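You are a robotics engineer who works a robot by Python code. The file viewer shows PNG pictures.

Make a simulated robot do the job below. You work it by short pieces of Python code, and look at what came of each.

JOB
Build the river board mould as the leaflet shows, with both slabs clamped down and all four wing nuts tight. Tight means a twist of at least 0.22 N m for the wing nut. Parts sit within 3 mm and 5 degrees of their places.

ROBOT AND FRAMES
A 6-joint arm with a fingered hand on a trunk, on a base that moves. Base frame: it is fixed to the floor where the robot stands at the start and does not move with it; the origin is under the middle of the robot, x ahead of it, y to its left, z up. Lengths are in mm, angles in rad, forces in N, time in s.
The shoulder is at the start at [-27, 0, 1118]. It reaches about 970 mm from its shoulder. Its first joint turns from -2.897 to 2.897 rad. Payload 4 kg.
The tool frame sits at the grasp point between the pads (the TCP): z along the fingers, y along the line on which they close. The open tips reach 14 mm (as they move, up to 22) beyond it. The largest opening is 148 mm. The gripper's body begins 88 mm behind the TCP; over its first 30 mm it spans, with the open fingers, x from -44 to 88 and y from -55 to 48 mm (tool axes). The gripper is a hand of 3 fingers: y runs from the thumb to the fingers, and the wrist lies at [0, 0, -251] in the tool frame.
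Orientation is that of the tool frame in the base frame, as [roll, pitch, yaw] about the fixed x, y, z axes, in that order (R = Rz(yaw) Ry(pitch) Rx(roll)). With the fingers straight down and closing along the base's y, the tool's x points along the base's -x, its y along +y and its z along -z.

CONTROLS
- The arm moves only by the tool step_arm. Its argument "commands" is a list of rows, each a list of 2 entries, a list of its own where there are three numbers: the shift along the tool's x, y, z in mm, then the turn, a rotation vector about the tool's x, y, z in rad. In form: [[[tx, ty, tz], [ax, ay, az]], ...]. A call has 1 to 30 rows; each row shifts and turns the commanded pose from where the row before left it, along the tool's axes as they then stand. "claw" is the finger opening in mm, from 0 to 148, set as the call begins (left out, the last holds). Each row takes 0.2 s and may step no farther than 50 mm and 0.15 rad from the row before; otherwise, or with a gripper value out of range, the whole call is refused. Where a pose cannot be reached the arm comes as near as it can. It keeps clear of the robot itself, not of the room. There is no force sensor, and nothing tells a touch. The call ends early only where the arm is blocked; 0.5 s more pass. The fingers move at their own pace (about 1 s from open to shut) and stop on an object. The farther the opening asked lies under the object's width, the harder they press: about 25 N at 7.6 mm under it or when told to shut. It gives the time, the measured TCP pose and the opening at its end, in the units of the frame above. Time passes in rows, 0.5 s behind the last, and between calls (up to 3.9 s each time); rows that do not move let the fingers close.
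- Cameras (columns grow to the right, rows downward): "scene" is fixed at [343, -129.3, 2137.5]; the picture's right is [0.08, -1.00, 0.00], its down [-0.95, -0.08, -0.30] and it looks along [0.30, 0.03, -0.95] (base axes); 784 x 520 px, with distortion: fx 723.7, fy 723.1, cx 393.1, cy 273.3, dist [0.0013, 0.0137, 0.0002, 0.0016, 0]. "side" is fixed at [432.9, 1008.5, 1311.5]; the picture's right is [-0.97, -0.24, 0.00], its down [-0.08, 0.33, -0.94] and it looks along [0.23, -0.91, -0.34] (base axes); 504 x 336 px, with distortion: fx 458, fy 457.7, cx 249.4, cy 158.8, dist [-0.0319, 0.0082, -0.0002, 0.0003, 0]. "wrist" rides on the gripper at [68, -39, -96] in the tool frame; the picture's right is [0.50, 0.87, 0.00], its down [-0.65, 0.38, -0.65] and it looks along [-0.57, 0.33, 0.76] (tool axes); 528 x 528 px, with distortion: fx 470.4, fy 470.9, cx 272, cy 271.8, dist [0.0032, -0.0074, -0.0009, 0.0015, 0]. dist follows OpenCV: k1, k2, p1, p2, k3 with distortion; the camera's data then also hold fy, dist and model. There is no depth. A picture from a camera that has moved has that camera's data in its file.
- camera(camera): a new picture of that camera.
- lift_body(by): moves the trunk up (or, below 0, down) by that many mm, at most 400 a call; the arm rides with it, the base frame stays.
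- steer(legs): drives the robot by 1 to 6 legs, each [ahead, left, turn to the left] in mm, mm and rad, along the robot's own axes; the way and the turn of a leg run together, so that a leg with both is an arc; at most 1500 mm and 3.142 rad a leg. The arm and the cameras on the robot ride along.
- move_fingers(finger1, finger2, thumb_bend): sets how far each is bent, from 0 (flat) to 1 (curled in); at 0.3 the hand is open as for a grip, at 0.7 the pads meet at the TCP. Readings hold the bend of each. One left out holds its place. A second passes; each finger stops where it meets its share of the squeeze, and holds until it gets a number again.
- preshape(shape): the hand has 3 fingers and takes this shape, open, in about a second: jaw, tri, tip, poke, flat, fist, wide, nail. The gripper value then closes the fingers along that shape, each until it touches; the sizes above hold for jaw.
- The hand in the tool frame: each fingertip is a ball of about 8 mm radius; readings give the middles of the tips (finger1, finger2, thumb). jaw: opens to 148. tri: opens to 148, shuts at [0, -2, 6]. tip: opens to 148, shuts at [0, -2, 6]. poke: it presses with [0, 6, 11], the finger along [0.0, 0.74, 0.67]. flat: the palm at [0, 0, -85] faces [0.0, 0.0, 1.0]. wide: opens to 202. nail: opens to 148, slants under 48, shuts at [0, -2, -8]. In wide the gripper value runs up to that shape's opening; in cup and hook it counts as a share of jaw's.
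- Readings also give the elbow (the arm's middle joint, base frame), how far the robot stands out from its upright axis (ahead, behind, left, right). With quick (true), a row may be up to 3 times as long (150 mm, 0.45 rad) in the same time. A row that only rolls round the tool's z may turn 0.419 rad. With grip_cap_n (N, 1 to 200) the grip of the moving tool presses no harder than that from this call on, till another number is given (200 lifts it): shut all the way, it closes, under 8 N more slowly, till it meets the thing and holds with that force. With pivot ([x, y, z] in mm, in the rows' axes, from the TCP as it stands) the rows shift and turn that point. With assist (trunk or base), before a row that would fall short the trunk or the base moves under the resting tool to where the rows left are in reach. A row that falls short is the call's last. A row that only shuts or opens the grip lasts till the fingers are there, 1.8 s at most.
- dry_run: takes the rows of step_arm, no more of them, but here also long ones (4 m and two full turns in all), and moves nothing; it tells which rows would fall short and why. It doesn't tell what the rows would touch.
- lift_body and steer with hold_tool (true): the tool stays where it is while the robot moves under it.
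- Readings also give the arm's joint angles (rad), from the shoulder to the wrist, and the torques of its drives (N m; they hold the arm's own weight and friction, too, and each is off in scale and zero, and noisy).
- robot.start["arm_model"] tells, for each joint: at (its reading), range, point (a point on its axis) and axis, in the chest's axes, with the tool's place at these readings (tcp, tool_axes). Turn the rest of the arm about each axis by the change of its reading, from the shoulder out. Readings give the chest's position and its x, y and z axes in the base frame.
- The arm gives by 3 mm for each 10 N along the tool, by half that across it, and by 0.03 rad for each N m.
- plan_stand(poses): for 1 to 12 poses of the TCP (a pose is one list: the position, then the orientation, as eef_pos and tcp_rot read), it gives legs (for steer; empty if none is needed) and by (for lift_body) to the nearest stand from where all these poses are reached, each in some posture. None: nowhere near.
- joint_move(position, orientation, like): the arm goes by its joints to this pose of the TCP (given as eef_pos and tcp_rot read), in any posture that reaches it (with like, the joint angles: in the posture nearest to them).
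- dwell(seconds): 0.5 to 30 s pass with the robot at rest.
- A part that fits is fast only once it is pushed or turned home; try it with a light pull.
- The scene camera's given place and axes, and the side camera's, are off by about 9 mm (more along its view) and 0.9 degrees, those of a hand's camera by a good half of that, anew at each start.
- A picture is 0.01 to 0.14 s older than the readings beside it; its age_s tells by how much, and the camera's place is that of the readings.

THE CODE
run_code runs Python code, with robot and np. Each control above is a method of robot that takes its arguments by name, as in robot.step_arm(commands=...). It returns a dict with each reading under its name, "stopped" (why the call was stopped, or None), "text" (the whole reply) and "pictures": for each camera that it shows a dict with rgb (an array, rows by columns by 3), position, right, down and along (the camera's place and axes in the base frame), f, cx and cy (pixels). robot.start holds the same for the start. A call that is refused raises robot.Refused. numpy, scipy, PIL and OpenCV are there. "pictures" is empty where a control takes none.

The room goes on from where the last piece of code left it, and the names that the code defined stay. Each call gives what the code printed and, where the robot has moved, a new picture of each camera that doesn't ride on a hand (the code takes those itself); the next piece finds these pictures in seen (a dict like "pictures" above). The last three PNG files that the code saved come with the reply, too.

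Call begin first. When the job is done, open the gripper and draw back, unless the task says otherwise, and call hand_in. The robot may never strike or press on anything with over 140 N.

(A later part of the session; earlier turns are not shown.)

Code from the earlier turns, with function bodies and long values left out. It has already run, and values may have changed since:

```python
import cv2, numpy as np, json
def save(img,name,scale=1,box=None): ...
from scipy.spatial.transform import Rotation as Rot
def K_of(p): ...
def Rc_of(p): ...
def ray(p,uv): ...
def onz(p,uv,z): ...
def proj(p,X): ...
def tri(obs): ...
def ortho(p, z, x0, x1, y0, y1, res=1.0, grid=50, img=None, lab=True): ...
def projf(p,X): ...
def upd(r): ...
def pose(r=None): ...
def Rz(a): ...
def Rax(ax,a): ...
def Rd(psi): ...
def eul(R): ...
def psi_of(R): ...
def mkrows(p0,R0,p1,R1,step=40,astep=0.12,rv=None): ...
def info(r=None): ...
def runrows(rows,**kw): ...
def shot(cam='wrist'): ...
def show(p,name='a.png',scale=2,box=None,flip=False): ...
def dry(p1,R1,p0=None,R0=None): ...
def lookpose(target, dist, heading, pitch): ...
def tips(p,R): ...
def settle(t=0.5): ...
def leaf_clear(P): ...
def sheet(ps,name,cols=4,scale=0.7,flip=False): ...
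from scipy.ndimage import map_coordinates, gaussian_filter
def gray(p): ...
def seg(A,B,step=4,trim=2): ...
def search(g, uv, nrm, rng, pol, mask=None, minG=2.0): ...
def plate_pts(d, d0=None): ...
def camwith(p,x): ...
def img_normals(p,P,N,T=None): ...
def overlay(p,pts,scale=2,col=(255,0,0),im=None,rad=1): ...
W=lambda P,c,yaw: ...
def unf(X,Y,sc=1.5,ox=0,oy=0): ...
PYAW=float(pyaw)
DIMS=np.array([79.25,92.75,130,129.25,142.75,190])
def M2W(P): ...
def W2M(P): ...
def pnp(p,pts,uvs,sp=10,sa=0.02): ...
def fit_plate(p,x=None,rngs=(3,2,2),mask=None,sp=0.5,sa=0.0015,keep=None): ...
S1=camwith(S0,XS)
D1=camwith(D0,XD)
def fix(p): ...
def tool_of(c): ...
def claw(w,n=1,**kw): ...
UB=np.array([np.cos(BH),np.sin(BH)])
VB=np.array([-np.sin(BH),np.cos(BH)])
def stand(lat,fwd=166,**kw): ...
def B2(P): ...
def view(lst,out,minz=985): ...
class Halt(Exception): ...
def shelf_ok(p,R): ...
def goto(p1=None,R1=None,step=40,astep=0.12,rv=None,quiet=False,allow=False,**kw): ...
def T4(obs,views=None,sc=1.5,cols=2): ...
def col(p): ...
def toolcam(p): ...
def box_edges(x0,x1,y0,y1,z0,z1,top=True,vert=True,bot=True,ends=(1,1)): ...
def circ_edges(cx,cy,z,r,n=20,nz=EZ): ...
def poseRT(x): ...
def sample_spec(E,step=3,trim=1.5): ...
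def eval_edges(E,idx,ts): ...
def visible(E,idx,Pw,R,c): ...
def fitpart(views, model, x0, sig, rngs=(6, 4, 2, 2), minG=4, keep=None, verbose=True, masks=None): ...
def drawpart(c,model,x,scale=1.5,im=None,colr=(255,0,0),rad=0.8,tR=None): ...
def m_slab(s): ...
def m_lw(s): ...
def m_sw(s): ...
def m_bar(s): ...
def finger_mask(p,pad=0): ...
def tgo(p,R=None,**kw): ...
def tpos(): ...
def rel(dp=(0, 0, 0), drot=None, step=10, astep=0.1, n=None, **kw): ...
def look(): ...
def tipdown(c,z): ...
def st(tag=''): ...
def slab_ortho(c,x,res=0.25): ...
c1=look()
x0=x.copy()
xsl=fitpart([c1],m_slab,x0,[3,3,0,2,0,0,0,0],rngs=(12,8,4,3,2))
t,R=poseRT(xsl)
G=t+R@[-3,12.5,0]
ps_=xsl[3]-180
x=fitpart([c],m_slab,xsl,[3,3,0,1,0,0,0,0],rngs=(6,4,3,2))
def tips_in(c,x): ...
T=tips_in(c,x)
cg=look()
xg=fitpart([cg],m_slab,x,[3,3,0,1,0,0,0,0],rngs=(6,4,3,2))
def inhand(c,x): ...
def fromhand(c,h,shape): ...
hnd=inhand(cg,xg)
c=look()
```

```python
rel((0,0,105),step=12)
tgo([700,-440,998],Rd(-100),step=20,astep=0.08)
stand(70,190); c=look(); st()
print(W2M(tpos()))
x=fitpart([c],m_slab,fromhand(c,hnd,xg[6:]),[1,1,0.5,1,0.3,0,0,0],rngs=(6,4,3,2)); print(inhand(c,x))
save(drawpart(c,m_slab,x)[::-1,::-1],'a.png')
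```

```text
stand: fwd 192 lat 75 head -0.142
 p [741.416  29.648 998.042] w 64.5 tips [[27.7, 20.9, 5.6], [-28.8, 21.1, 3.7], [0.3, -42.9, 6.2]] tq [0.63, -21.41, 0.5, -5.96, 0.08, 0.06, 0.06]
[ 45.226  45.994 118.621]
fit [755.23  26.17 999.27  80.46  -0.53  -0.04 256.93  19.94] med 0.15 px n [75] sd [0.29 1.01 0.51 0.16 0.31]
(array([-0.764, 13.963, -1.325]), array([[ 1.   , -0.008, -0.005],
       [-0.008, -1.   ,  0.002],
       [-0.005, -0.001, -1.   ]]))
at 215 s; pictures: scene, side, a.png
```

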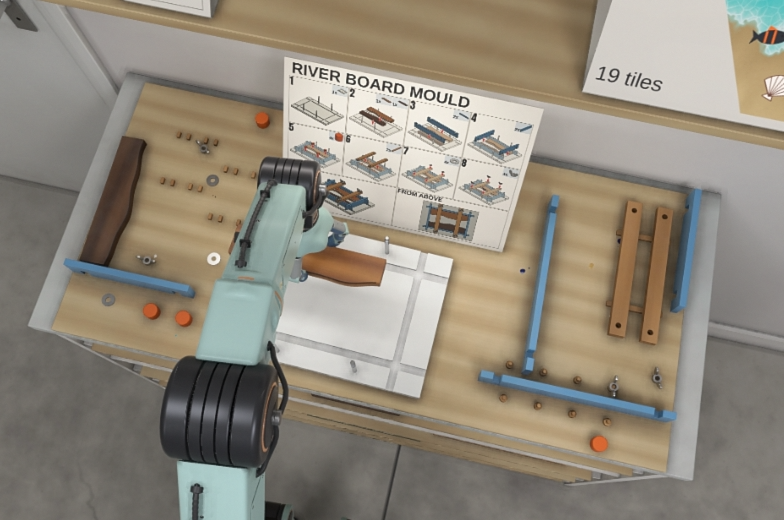

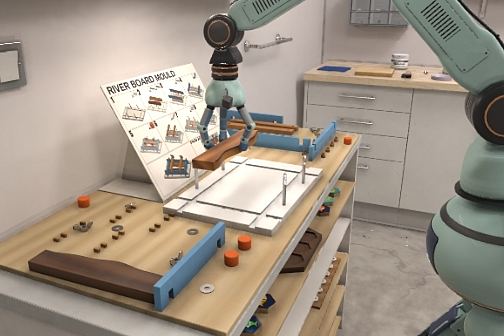

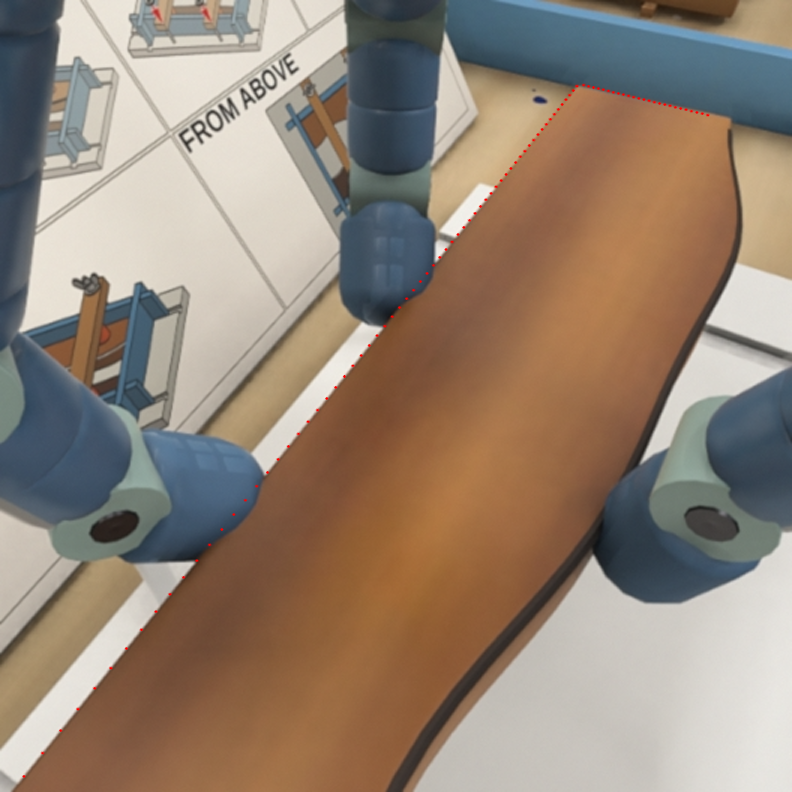

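```python
hnd=inhand(c,x)
def tool_for(h,pos,yaw,level=True):
    # tool pose (straight down) that puts the held part at pos, yaw
    psi=yaw-np.degrees(np.arctan2((Rd(0)@h[1])[1,0],(Rd(0)@h[1])[0,0])); R=Rd(psi) if level else Rz(yaw)@h[1].T
    return np.array(pos)-R@h[0],R
def part_mask(c,pts,grow=4):
    uv=projf(c,pts); uv=uv[(abs(uv)<5000).all(1)]; m=np.zeros(c['rgb'].shape[:2],np.uint8)
    if len(uv)>2: cv2.fillConvexPoly(m,cv2.convexHull(uv.astype(np.float32)).astype(np.int32),1)
    return cv2.dilate(m,np.ones((2*grow+1,2*grow+1),np.uint8))>0
def boxpts(x,b):
    t,R=poseRT(x); g=np.array([[i,j,k] for i in np.linspace(b[0],b[1],25) for j in b[2:4] for k in b[4:6]]); return g@R.T+t
def reg(c,masks=(),verbose=True,rngs=(4,3,2),keep=None):
    m=finger_mask(c)
    for k in masks: m=m|k
    d,e,n=fit_plate(c,rngs=rngs,mask=m,sp=0.6,sa=0.001,keep=keep); q=camwith(c,d)
    if verbose: print('reg',q['position']-c['position'],np.degrees(d[3:]),'med %.2f'%e,n)
    return q
def xM(x): return np.r_[W2M(x[:3]),(x[3]-PYAW+180)%360-180,x[4:6]]
P_,R_t=tool_for(hnd,M2W([78.5,0,18.8]),PYAW+90)
tgo(P_+[0,0,100],R_t,step=20); tgo(P_+[0,0,10],R_t,step=15); c=look(); st()
x=fromhand(c,hnd,xg[6:]); c=reg(c,[part_mask(c,boxpts(x,(-129,129,0,57,-20,0)))])
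x=fitpart([c],m_slab,fromhand(c,hnd,xg[6:]),[1,1,0.5,1,0.3,0,0,0],rngs=(6,4,3,2)); print(inhand(c,x),xM(x))
PP,_=plate_pts(DIMS)
save(overlay(c,M2W(PP),2,(0,160,0),drawpart(c,m_slab,x,2))[::-1,::-1],'a.png'); show(shot('side'),'b.png',6,(150,120,350,250))
```

```text
p [752.416 -18.052 907.442] w 66.1 tips [[31.9, 20.7, 4.7], [-32.5, 21.0, 6.6], [-0.1, -43.8, 6.1]] tq [0.78, -23.61, 0.34, -5.71, 0.06, 0.03, 0.11]
reg [0.547 0.137 0.088] [-0.009  0.007 -0.006] med 0.15 32
fit [765.37 -21.66 908.56  80.31  -1.36  -0.05 256.93  19.94] med 0.66 px n [75] sd [0.32 1.   0.5  0.19 0.35]
(array([-0.864, 13.213, -1.294]), array([[ 1.   , -0.014, -0.027],
       [-0.014, -1.   ,  0.002],
       [-0.027, -0.001, -1.   ]])) [77.824 -0.309 29.142 90.431 -1.364 -0.053]
at 218 s; pictures: scene, side, a.png, b.png
```

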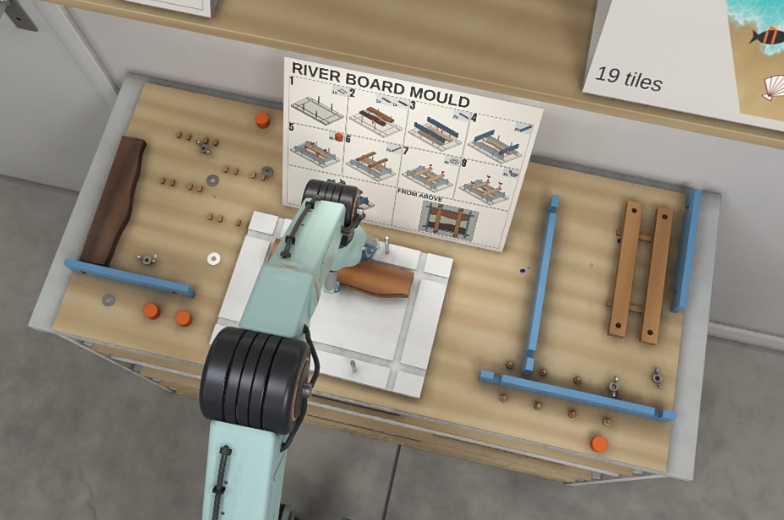

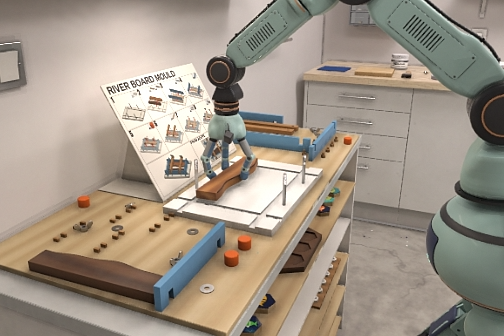

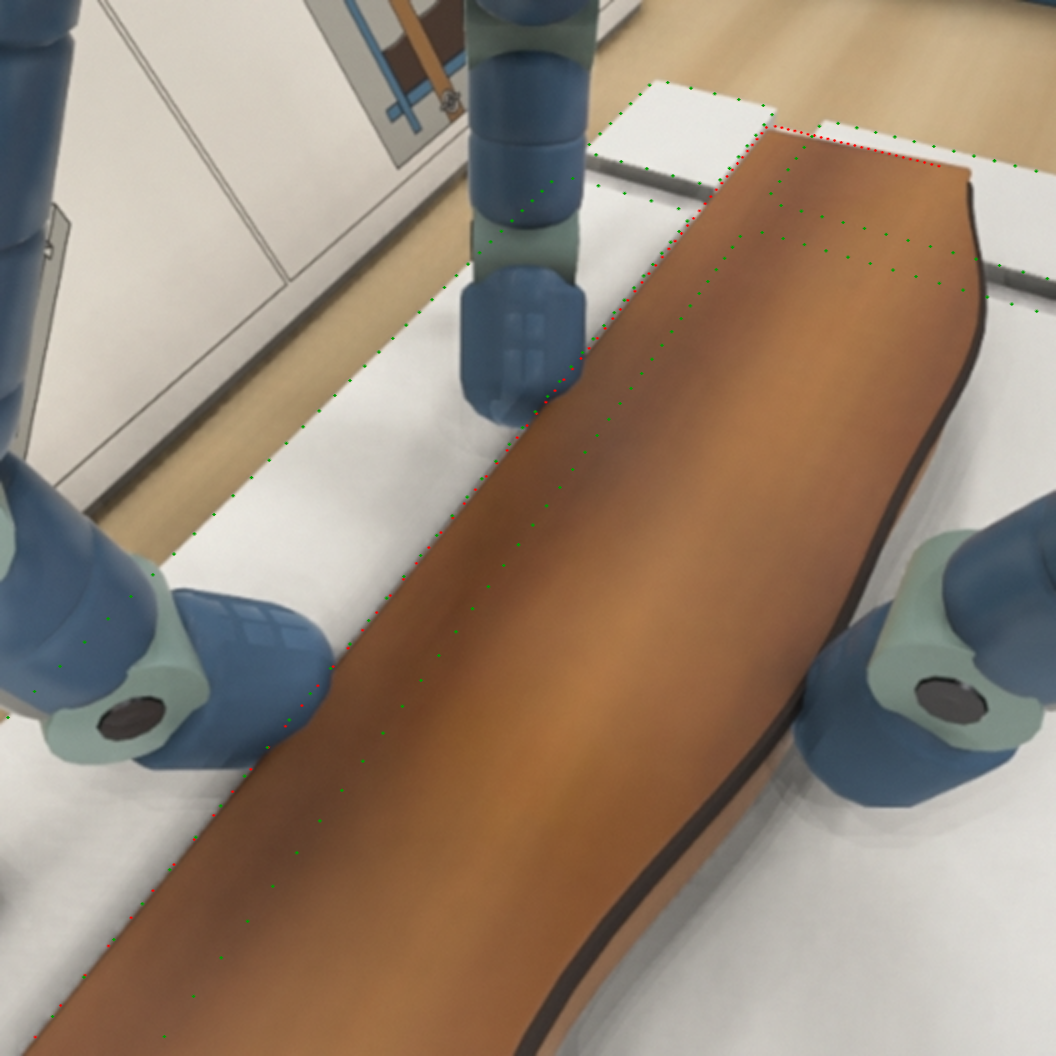

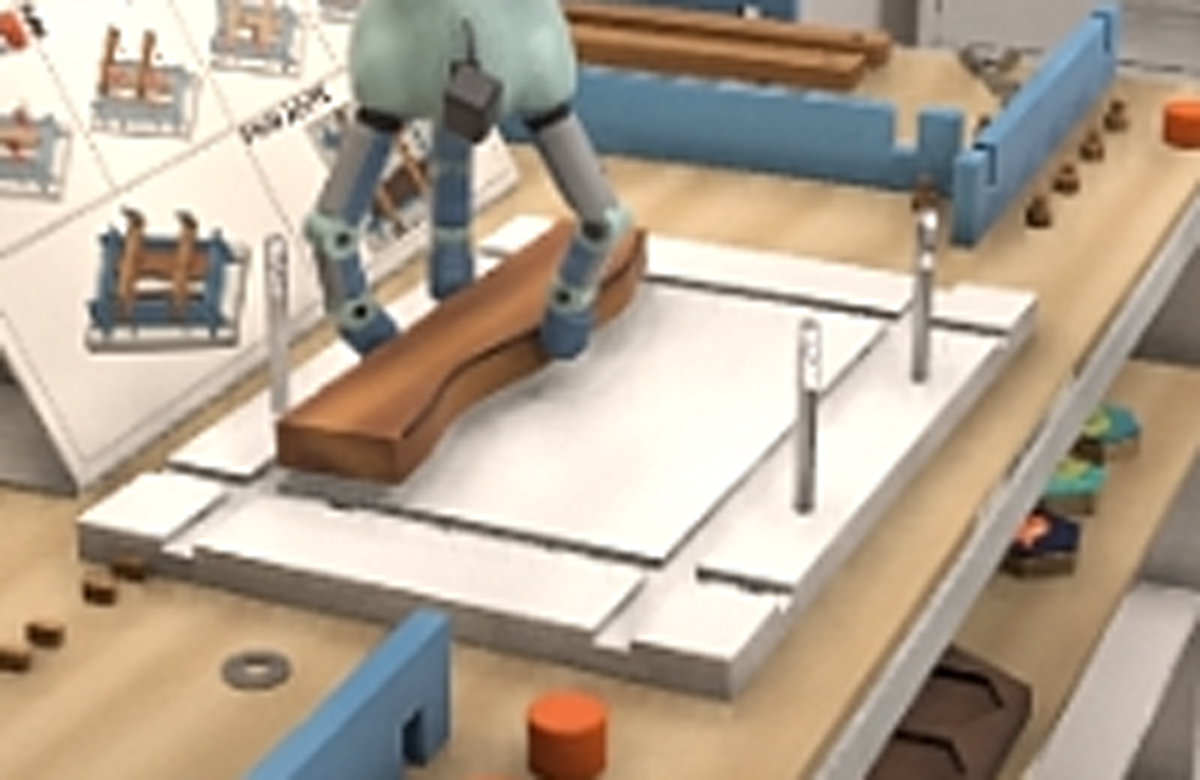

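```python
rel((0,0,-9.5),step=3); st(); claw(95,2); st(); rel((0,0,70),step=12); c1=look()
def regm(c,parts,**kw): return reg(c,[part_mask(c,boxpts(x,b)) for x,b in parts],**kw)
SLB=(-129,129,0,57,-20,0)
xL=np.r_[M2W([78.5,0,18.8]),PYAW+90,0,0,256,19]
vs=[]
for tg,d,h,pi in [(M2W([50,-40,0]),280,PYAW-90,60),(M2W([50,0,0]),300,PYAW+180-360,62)]:
    view([(tg,d,h,pi)],vs)
tgo(M2W([0,0,150]),Rd(-110)); view([(M2W([50,0,0]),300,PYAW,60),(M2W([50,40,0]),280,PYAW+85,60)],vs)
vs=[regm(c,[(xL,SLB)]) for c in vs]
xL=fitpart(vs,m_slab,xL,[3,3,1,2,0,0,1,1],rngs=(8,5,3,2)); print(xM(xL))
sheet([drawpart(c,m_slab,xL) for c in vs],'a.png',2,1,True)
```

```text
p [752.316 -17.352 899.542] w 66.2 tips [[31.0, 21.4, 4.5], [-31.4, 20.7, 4.6], [-0.1, -43.8, 6.1]] tq [0.75, -20.43, 0.47, -4.65, 0.11, 0.21, 0.03]
 p [751.416 -18.152 897.942] w 94.8 tips [[47.4, 27.9, 6.0], [-47.8, 28.5, 5.7], [-0.7, -56.0, 7.2]] tq [0.62, -22.75, 0.16, -5.25, 0.08, 0.0, 0.11]
reg [ 0.086 -0.013 -0.401] [ 0.009  0.013 -0.037] med 0.09 248
reg [1.085 0.639 0.602] [ 0.016 -0.013 -0.011] med 0.12 328
reg [-0.01  -1.55  -1.412] [ 0.013 -0.01   0.006] med 0.11 201
reg [ 0.748 -0.614 -0.323] [ 0.01  -0.015 -0.001] med 0.11 204
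fit [766.34 -21.49 899.56  79.63   0.     0.   264.17  19.19] med 0.17 px n [73, 207, 121, 57] sd [0.04 0.09 0.1  0.03 0.21 0.25]
[78.74   0.032 20.137 89.745  0.     0.   ]
at 239 s; pictures: scene, side, a.png
```

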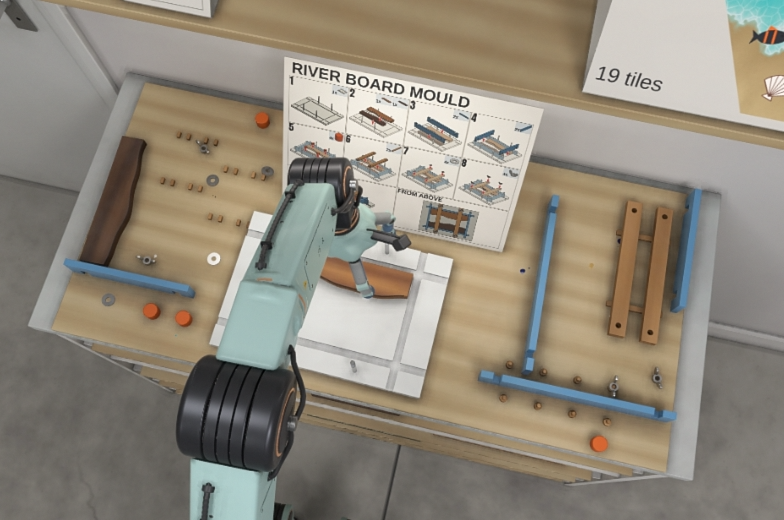

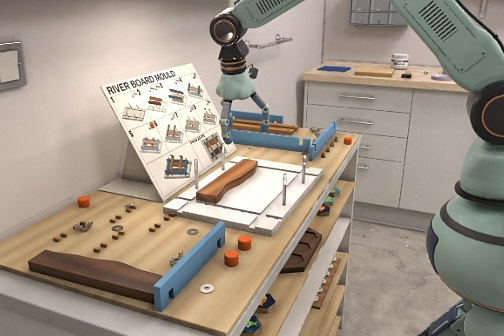

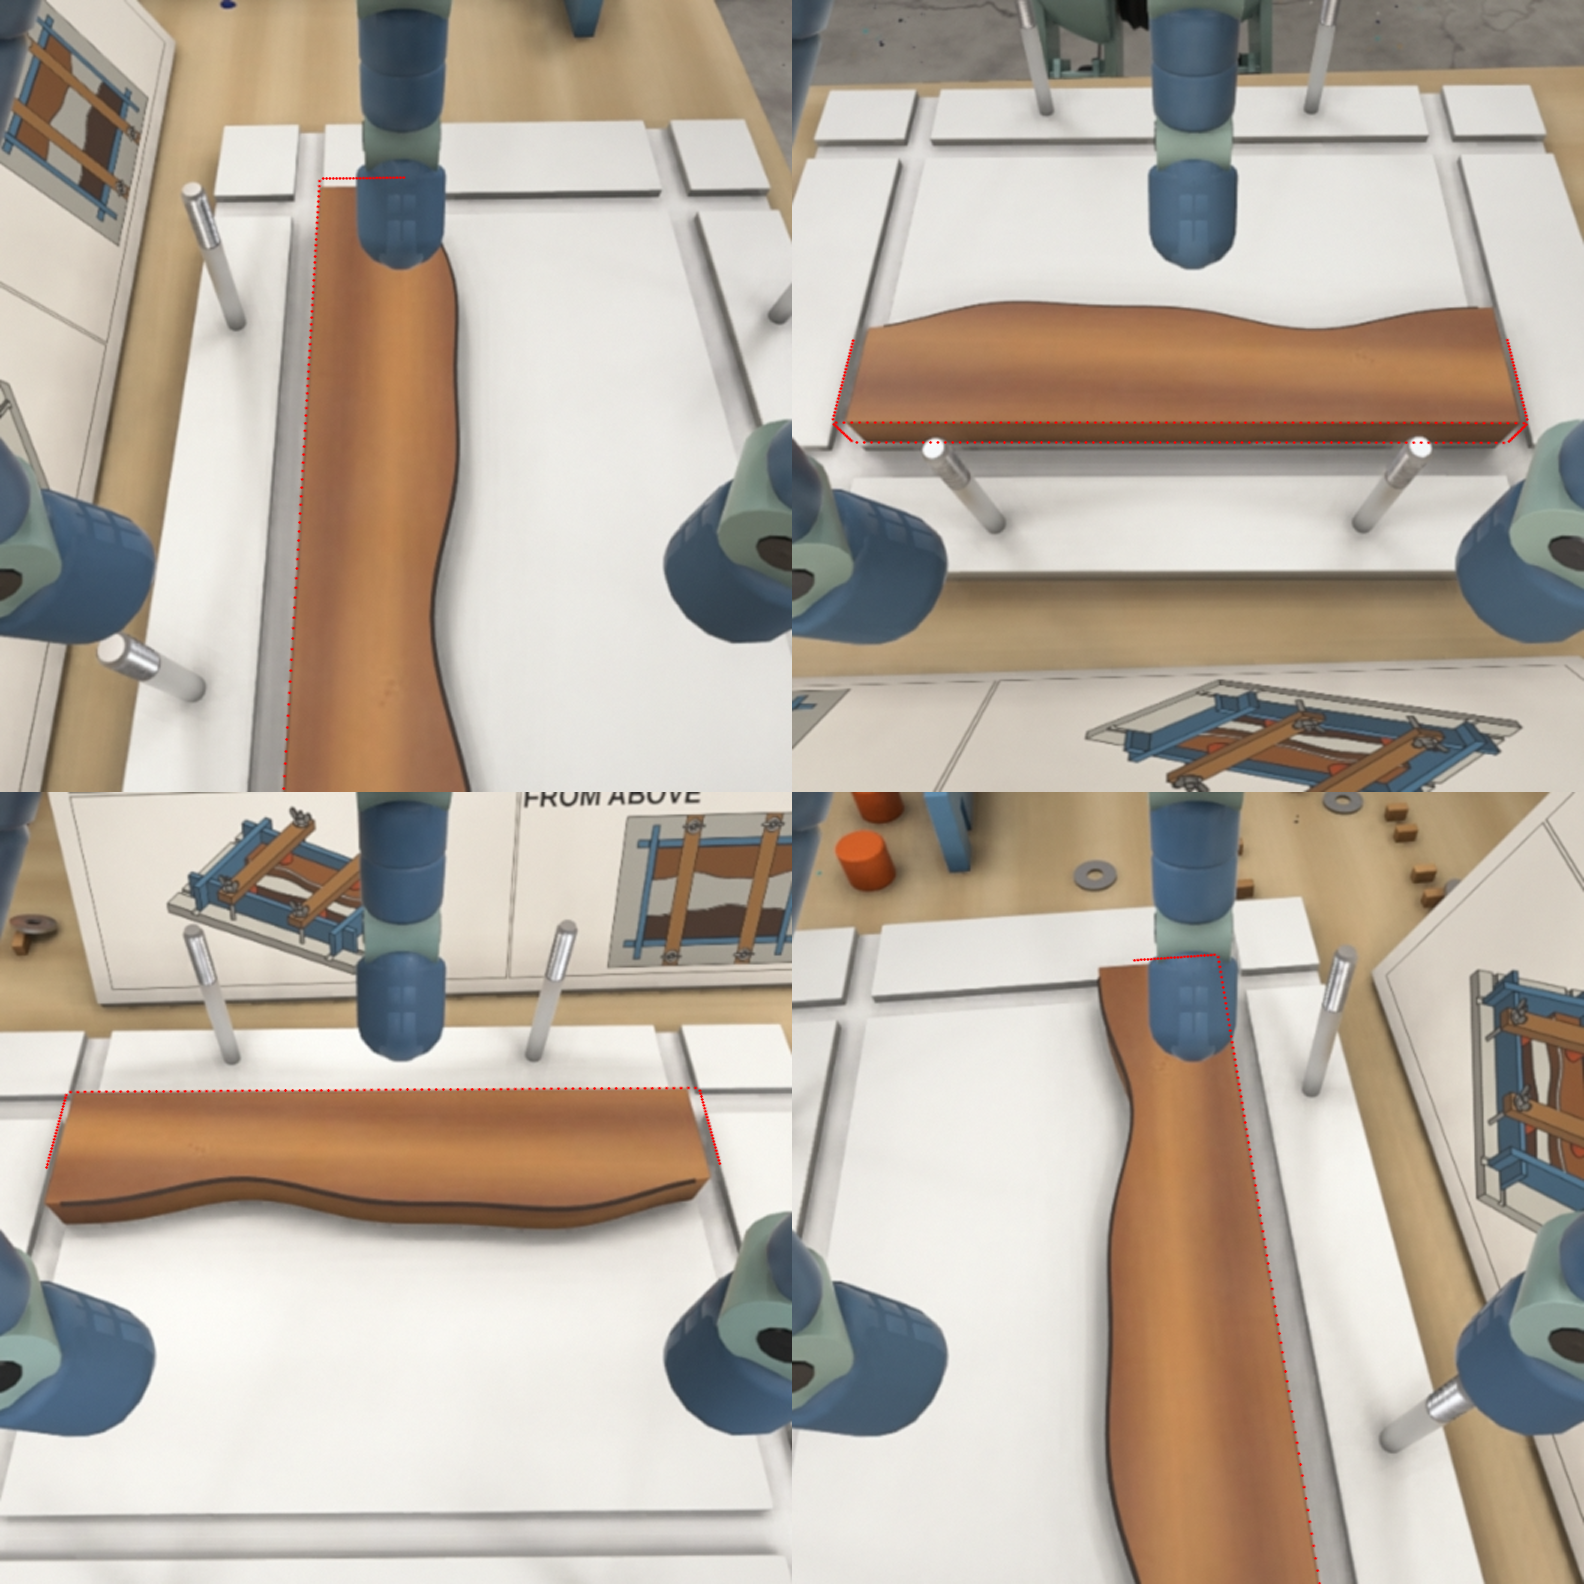

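```python
def chroma(c,k=2.0):
    q=dict(c);f=c['rgb'].astype(float);g=f.mean(2,keepdims=True)
    q['c']=gaussian_filter((f-g)*k,(0.6,0.6,0)); return q
def darkness(c,cap=110):
    q=dict(c);f=c['rgb'].astype(float); q['c']=gaussian_filter(np.minimum(f[...,2:3],cap).repeat(3,2),(0.6,0.6,0)); return q
xL[6]=256
for F in (chroma,darkness):
    xL_=fitpart([F(c) for c in vs],m_slab,xL,[3,3,1,2,0,0,1,1],rngs=(4,3,2)); print(xM(xL_))
xL=xL_
save(np.vstack([cv2.resize(drawpart(vs[1],m_slab,xL,3)[::-1,::-1][560:960],None,fx=1,fy=1),drawpart(vs[2],m_slab,xL,3)[::-1,::-1][550:950]]),'a.png')
```

```text
fit [766.49 -20.43 899.11  79.61   0.     0.   256.91  18.25] med 0.09 px n [82, 223, 135, 62] sd [0.04 0.07 0.09 0.03 0.17 0.25]
[78.702  1.103 19.691 89.727  0.     0.   ]
fit [766.26 -20.27 899.03  79.63   0.     0.   257.5   19.28] med 0.29 px n [82, 223, 135, 61] sd [0.05 0.1  0.11 0.04 0.24 0.25]
[78.45   1.214 19.606 89.746  0.     0.   ]
at 239 s; pictures: a.png
```

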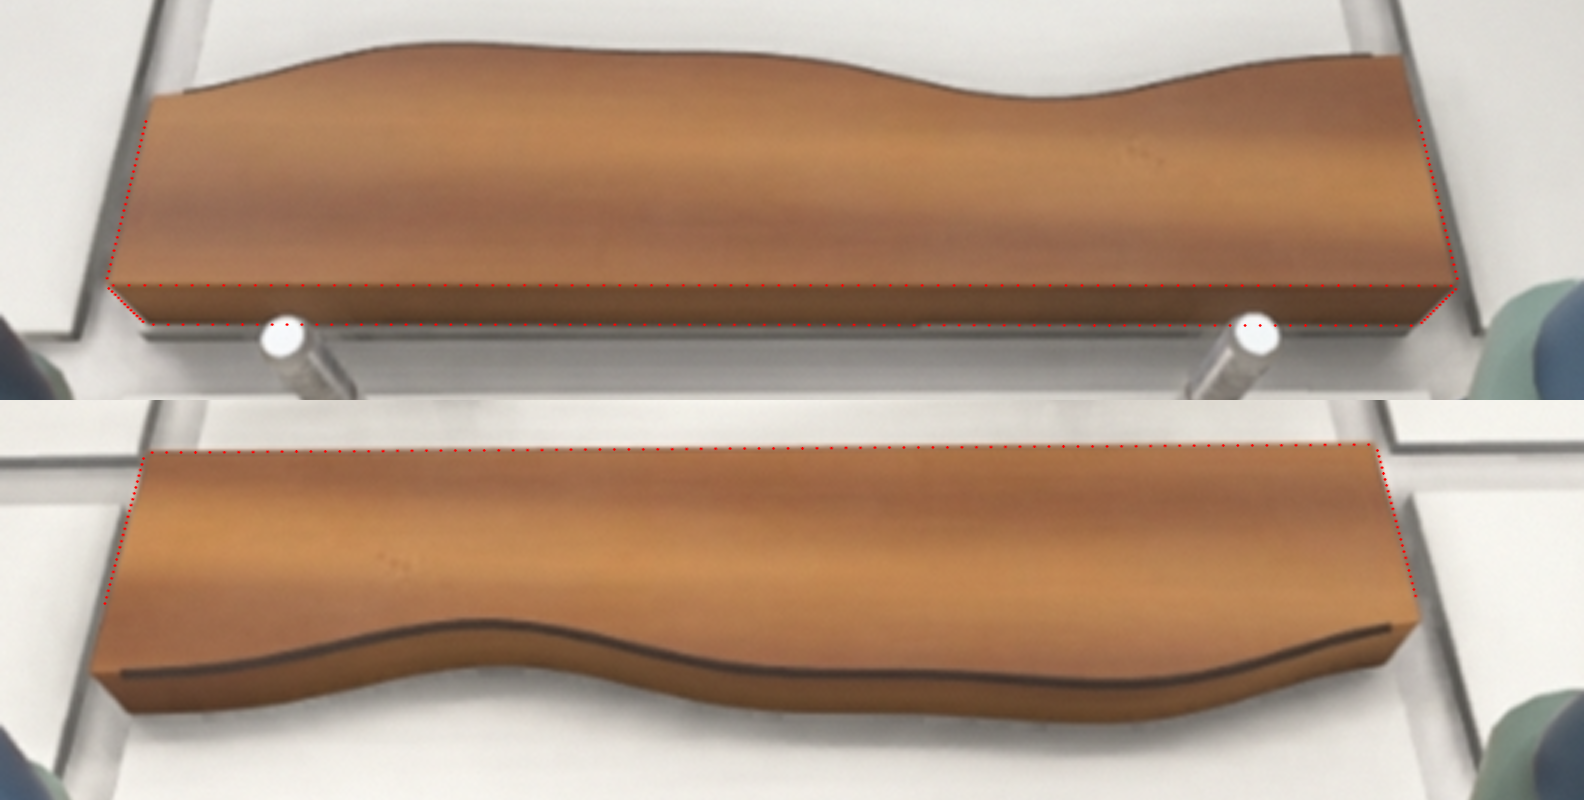

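```python
def W3(f,l,z): return np.r_[UB*f+VB*l,z]
tgo(M2W([0,20,130]),Rd(-40),claw=148)
stand(440,205)
LV=[]
view([(W3(780,520,870),330,-8,55),(W3(780,540,870),320,60,55),(W3(720,500,870),290,-100,65),(W3(660,470,870),290,-188,60),(W3(880,380,870),280,-40,50),(W3(880,380,870),280,20,50)],LV)
sheet(LV[:4],'a.png',2,1.5,True);sheet(LV[4:],'b.png',2,1.5,True)
```

```text
stand: fwd 201 lat 435 head -0.142
Traceback (most recent call last):
  File "code38", line 5, in <module>
    view([(W3(780,520,870),330,-8,55),(W3(780,540,870),320,60,55),(W3(720,500,870),290,-100,65),(W3(660,470,870),290,-188,60),(W3(880,380,870),280,-40,50),(W3(880,380,870),280,20,50)],LV)
    ~~~~^^^^^^^^^^^^^^^^^^^^^^^^^^^^^^^^^^^^^^^^^^^^^^^^^^^^^^^^^^^^^^^^^^^^^^^^^^^^^^^^^^^^^^^^^^^^^^^^^^^^^^^^^^^^^^^^^^^^^^^^^^^^^^^^^^^^^^^^^^^^^^^^^^^^^^^^^^^^^^^^^^^^^^^^^^^^^^^^^^^
  File "code19", line 10, in view
    goto(pp,RR); settle(); out.append(fix(shot()))
    ~~~~^^^^^^^
  File "code21", line 9, in goto
    if not shelf_ok(p0+t*(p1-p0),R0@Rot.from_rotvec(v*t).as_matrix()): raise Halt('shelf guard')
                                                                       ^^^^^^^^^^^^^^^^^^^^^^^^^
Halt: shelf guard
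at 250 s; pictures: scene, side
```

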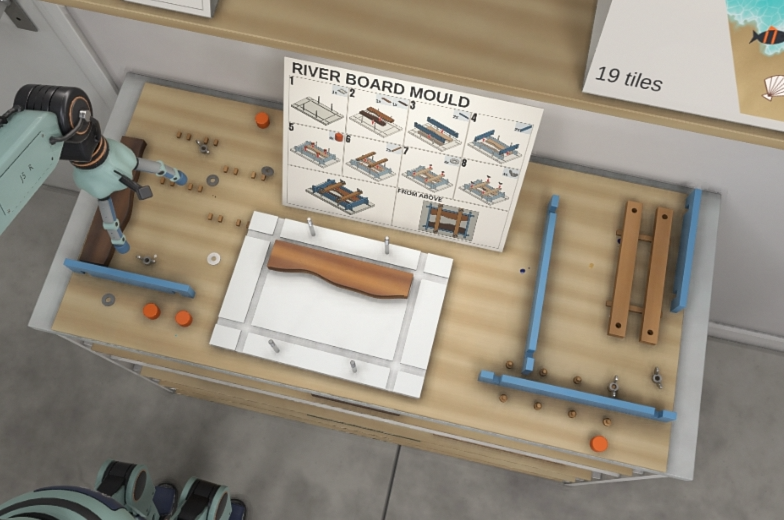

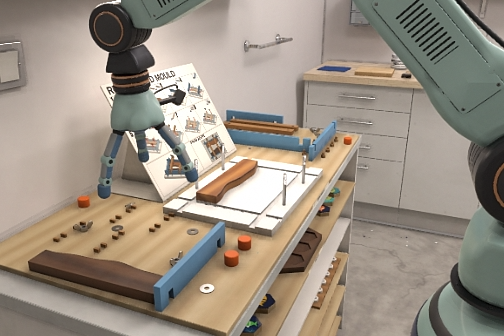

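```python
def shelf_d(p,R):
    w=B2(p-251*R[:,2]); return np.hypot(max(0,840-w[0]),max(0,1335-w[2]))
def shelf_ok(p,R): return shelf_d(p,R)>62
view([(W3(720,500,870),280,-100,62),(W3(660,470,870),280,-188,58),(W3(720,500,870),280,-100,62),(W3(880,400,870),280,-40,50),(W3(880,380,870),280,0,50)],LV)
sheet(LV[:4],'a.png',2,1.5,True);sheet(LV[4:],'b.png',2,1.5,True)
```

```text
skip [782.174 395.732 870.   ] -100 62 110.59449986344893 980.0489186645979
skip [718.604 374.309 870.   ] -188 58 109.19106177195563 979.9535058464111
skip [782.174 395.732 870.   ] -100 62 110.59449986344893 980.0489186645979
skip [926.824 274.586 870.   ] -40 50 35.80073404102819 978.1587075586516
skip [924.061 254.778 870.   ] 0 50 34.867664117021945 978.1587075586516
Traceback (most recent call last):
  File "code39", line 5, in <module>
    sheet(LV[:4],'a.png',2,1.5,True);sheet(LV[4:],'b.png',2,1.5,True)
                                     ~~~~~^^^^^^^^^^^^^^^^^^^^^^^^^^^
  File "code12", line 12, in sheet
    Image.fromarray(np.vstack([np.hstack(ims[i:i+cols]) for i in range(0,len(ims),cols)])).save(name)
                    ~~~~~~~~~^^^^^^^^^^^^^^^^^^^^^^^^^^^^^^^^^^^^^^^^^^^^^^^^^^^^^^^^^^^^
ValueError: need at least one array to concatenate
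at 250 s; pictures: a.png
```

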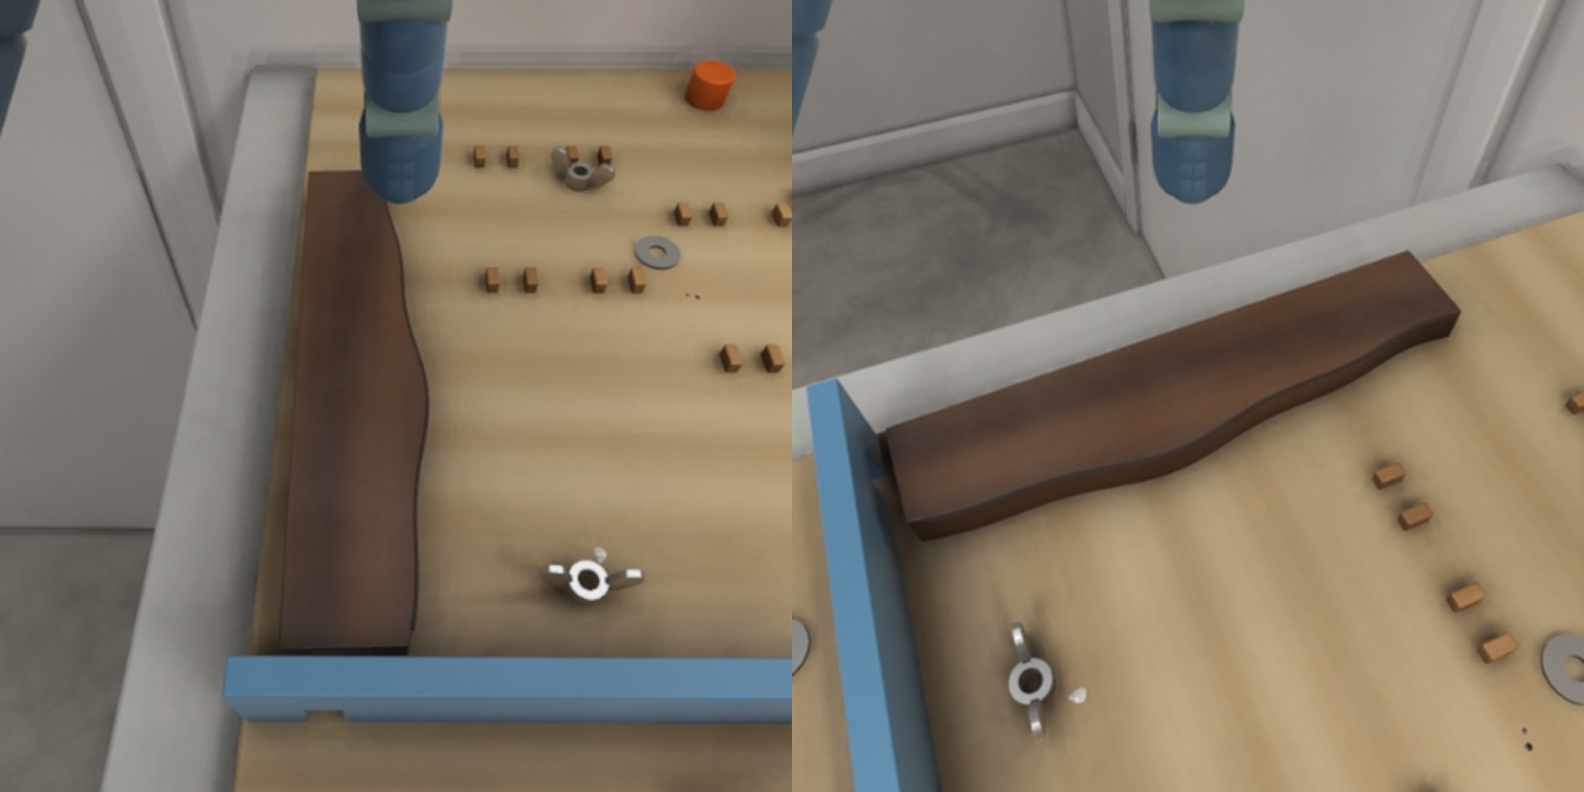

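```python
for a,b in [((285,57),(100.5,85.5)),((543,109),(192,63)),((282,205),(164,201)),((503,251),(237,152))]: print(B2(tri([(S1,a),(D1,b)])[0]))
tgo(W3(720,450,1010),Rd(-50))
view([(W3(760,520,870),280,-100,62),(W3(660,470,870),280,-188,58),(W3(650,430,870),280,-100,62),(W3(880,420,870),280,-40,50)],LV,minz=950)
sheet(LV[2:],'a.png',2,1.5,True)
```

```text
[ 996.326  223.277 1126.486]
[ 989.534 -194.429 1126.609]
[845.108 226.086 867.945]
[ 843.819 -196.271  858.468]
OFF by [-1.432  0.256  3.765] [ 0.349 -0.115  0.274] | []
at 266 s; pictures: scene, side, a.png
```

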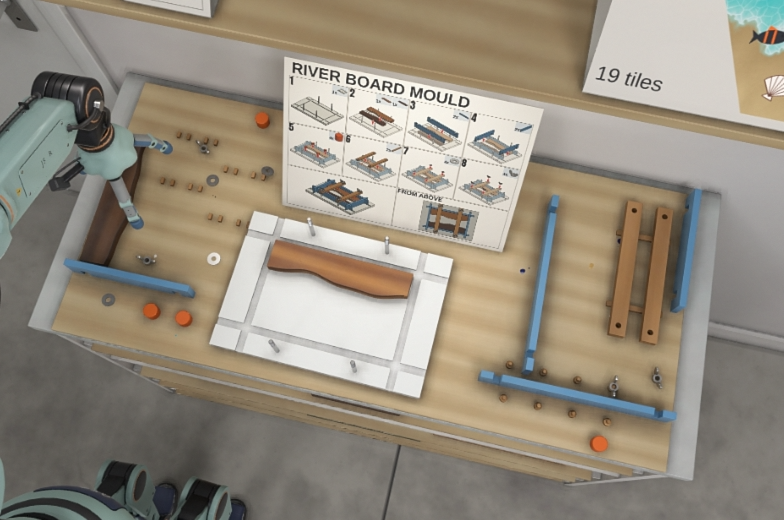

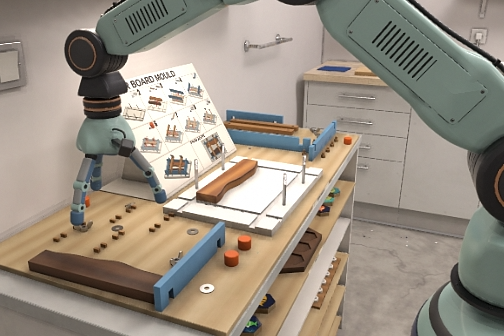

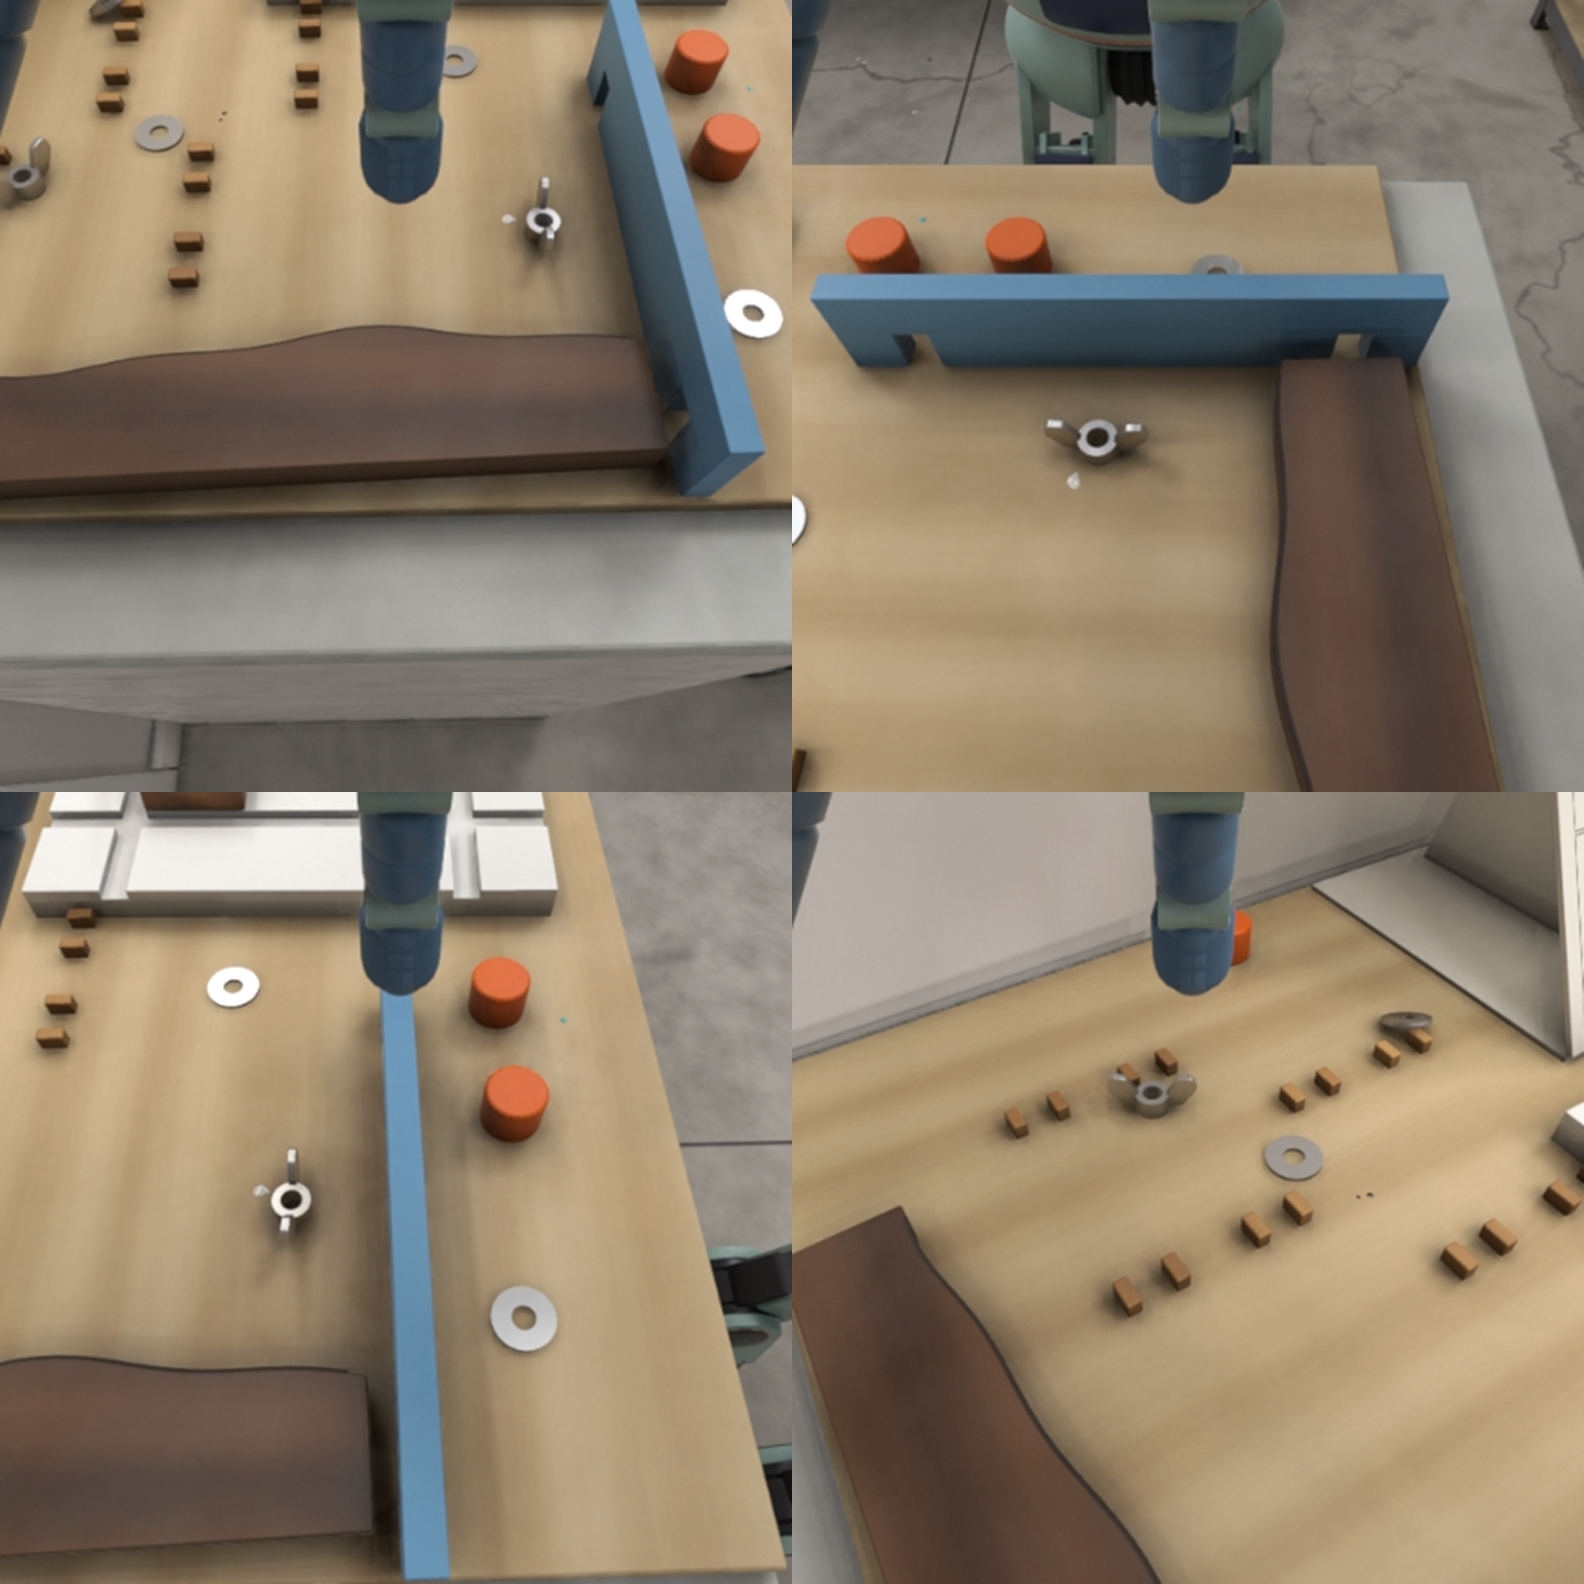

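```python
a=onz(LV[0],unf(309,172),883);b=onz(LV[0],unf(280,648),883);print(a,b,np.linalg.norm(a-b))
yaw=np.degrees(np.arctan2(*(b-a)[1::-1]))
xD=fitpart(LV,m_slab,[*(a+b)/2,yaw,0,0,257,20],[3,3,1,2,0,0,1,1],rngs=(5,3,2))
a=onz(LV[3],unf(815,287,1.5,792),908);b=onz(LV[3],unf(1445,287,1.5,792),908);print(a,b)
xs2=fitpart(LV,m_sw,[*(a+b)/2,np.degrees(np.arctan2(*(b-a)[1::-1])),0,0,230,12,45,79,93],[3,3,3,2,0,0,3,1,3,2,2],rngs=(4,3,2,2))
tD,RD=poseRT(xD);t2,R2_=poseRT(xs2);print('gap',((tD+np.array([[128.5,0,0],[128.5,45,0]])@RD.T-t2)@R2_))
sheet([drawpart(c,m_sw,xs2,1.5,drawpart(c,m_slab,xD)) for c in LV[:4]],'a.png',2,1,True)
save(np.vstack([slab_ortho(LV[0],xD),slab_ortho(LV[1],xD)]),'b.png')
```

```text
[981.392 428.141 883.   ] [728.6   458.395 883.   ] 254.59613591714668
fit [855.63 443.39 883.45 173.16   0.     0.   256.63  20.04] med 0.36 px n [90, 134, 185, 65, 60, 50] sd [0.09 0.06 0.13 0.04 0.19 0.26]
[682.529 246.816 908.   ] [716.124 472.518 908.   ]
fit [699.35 359.8  908.79  81.59   0.     0.   228.59  11.54  44.55  78.83  92.87] med 0.32 px n [218, 124, 298, 291, 124, 0] sd [0.03 0.07 0.07 0.03 0.17 0.06 0.16 0.15 0.19]
gap [[102.018 -13.921 -25.336]
 [ 57.035 -15.159 -25.336]]
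at 266 s; pictures: a.png, b.png
```

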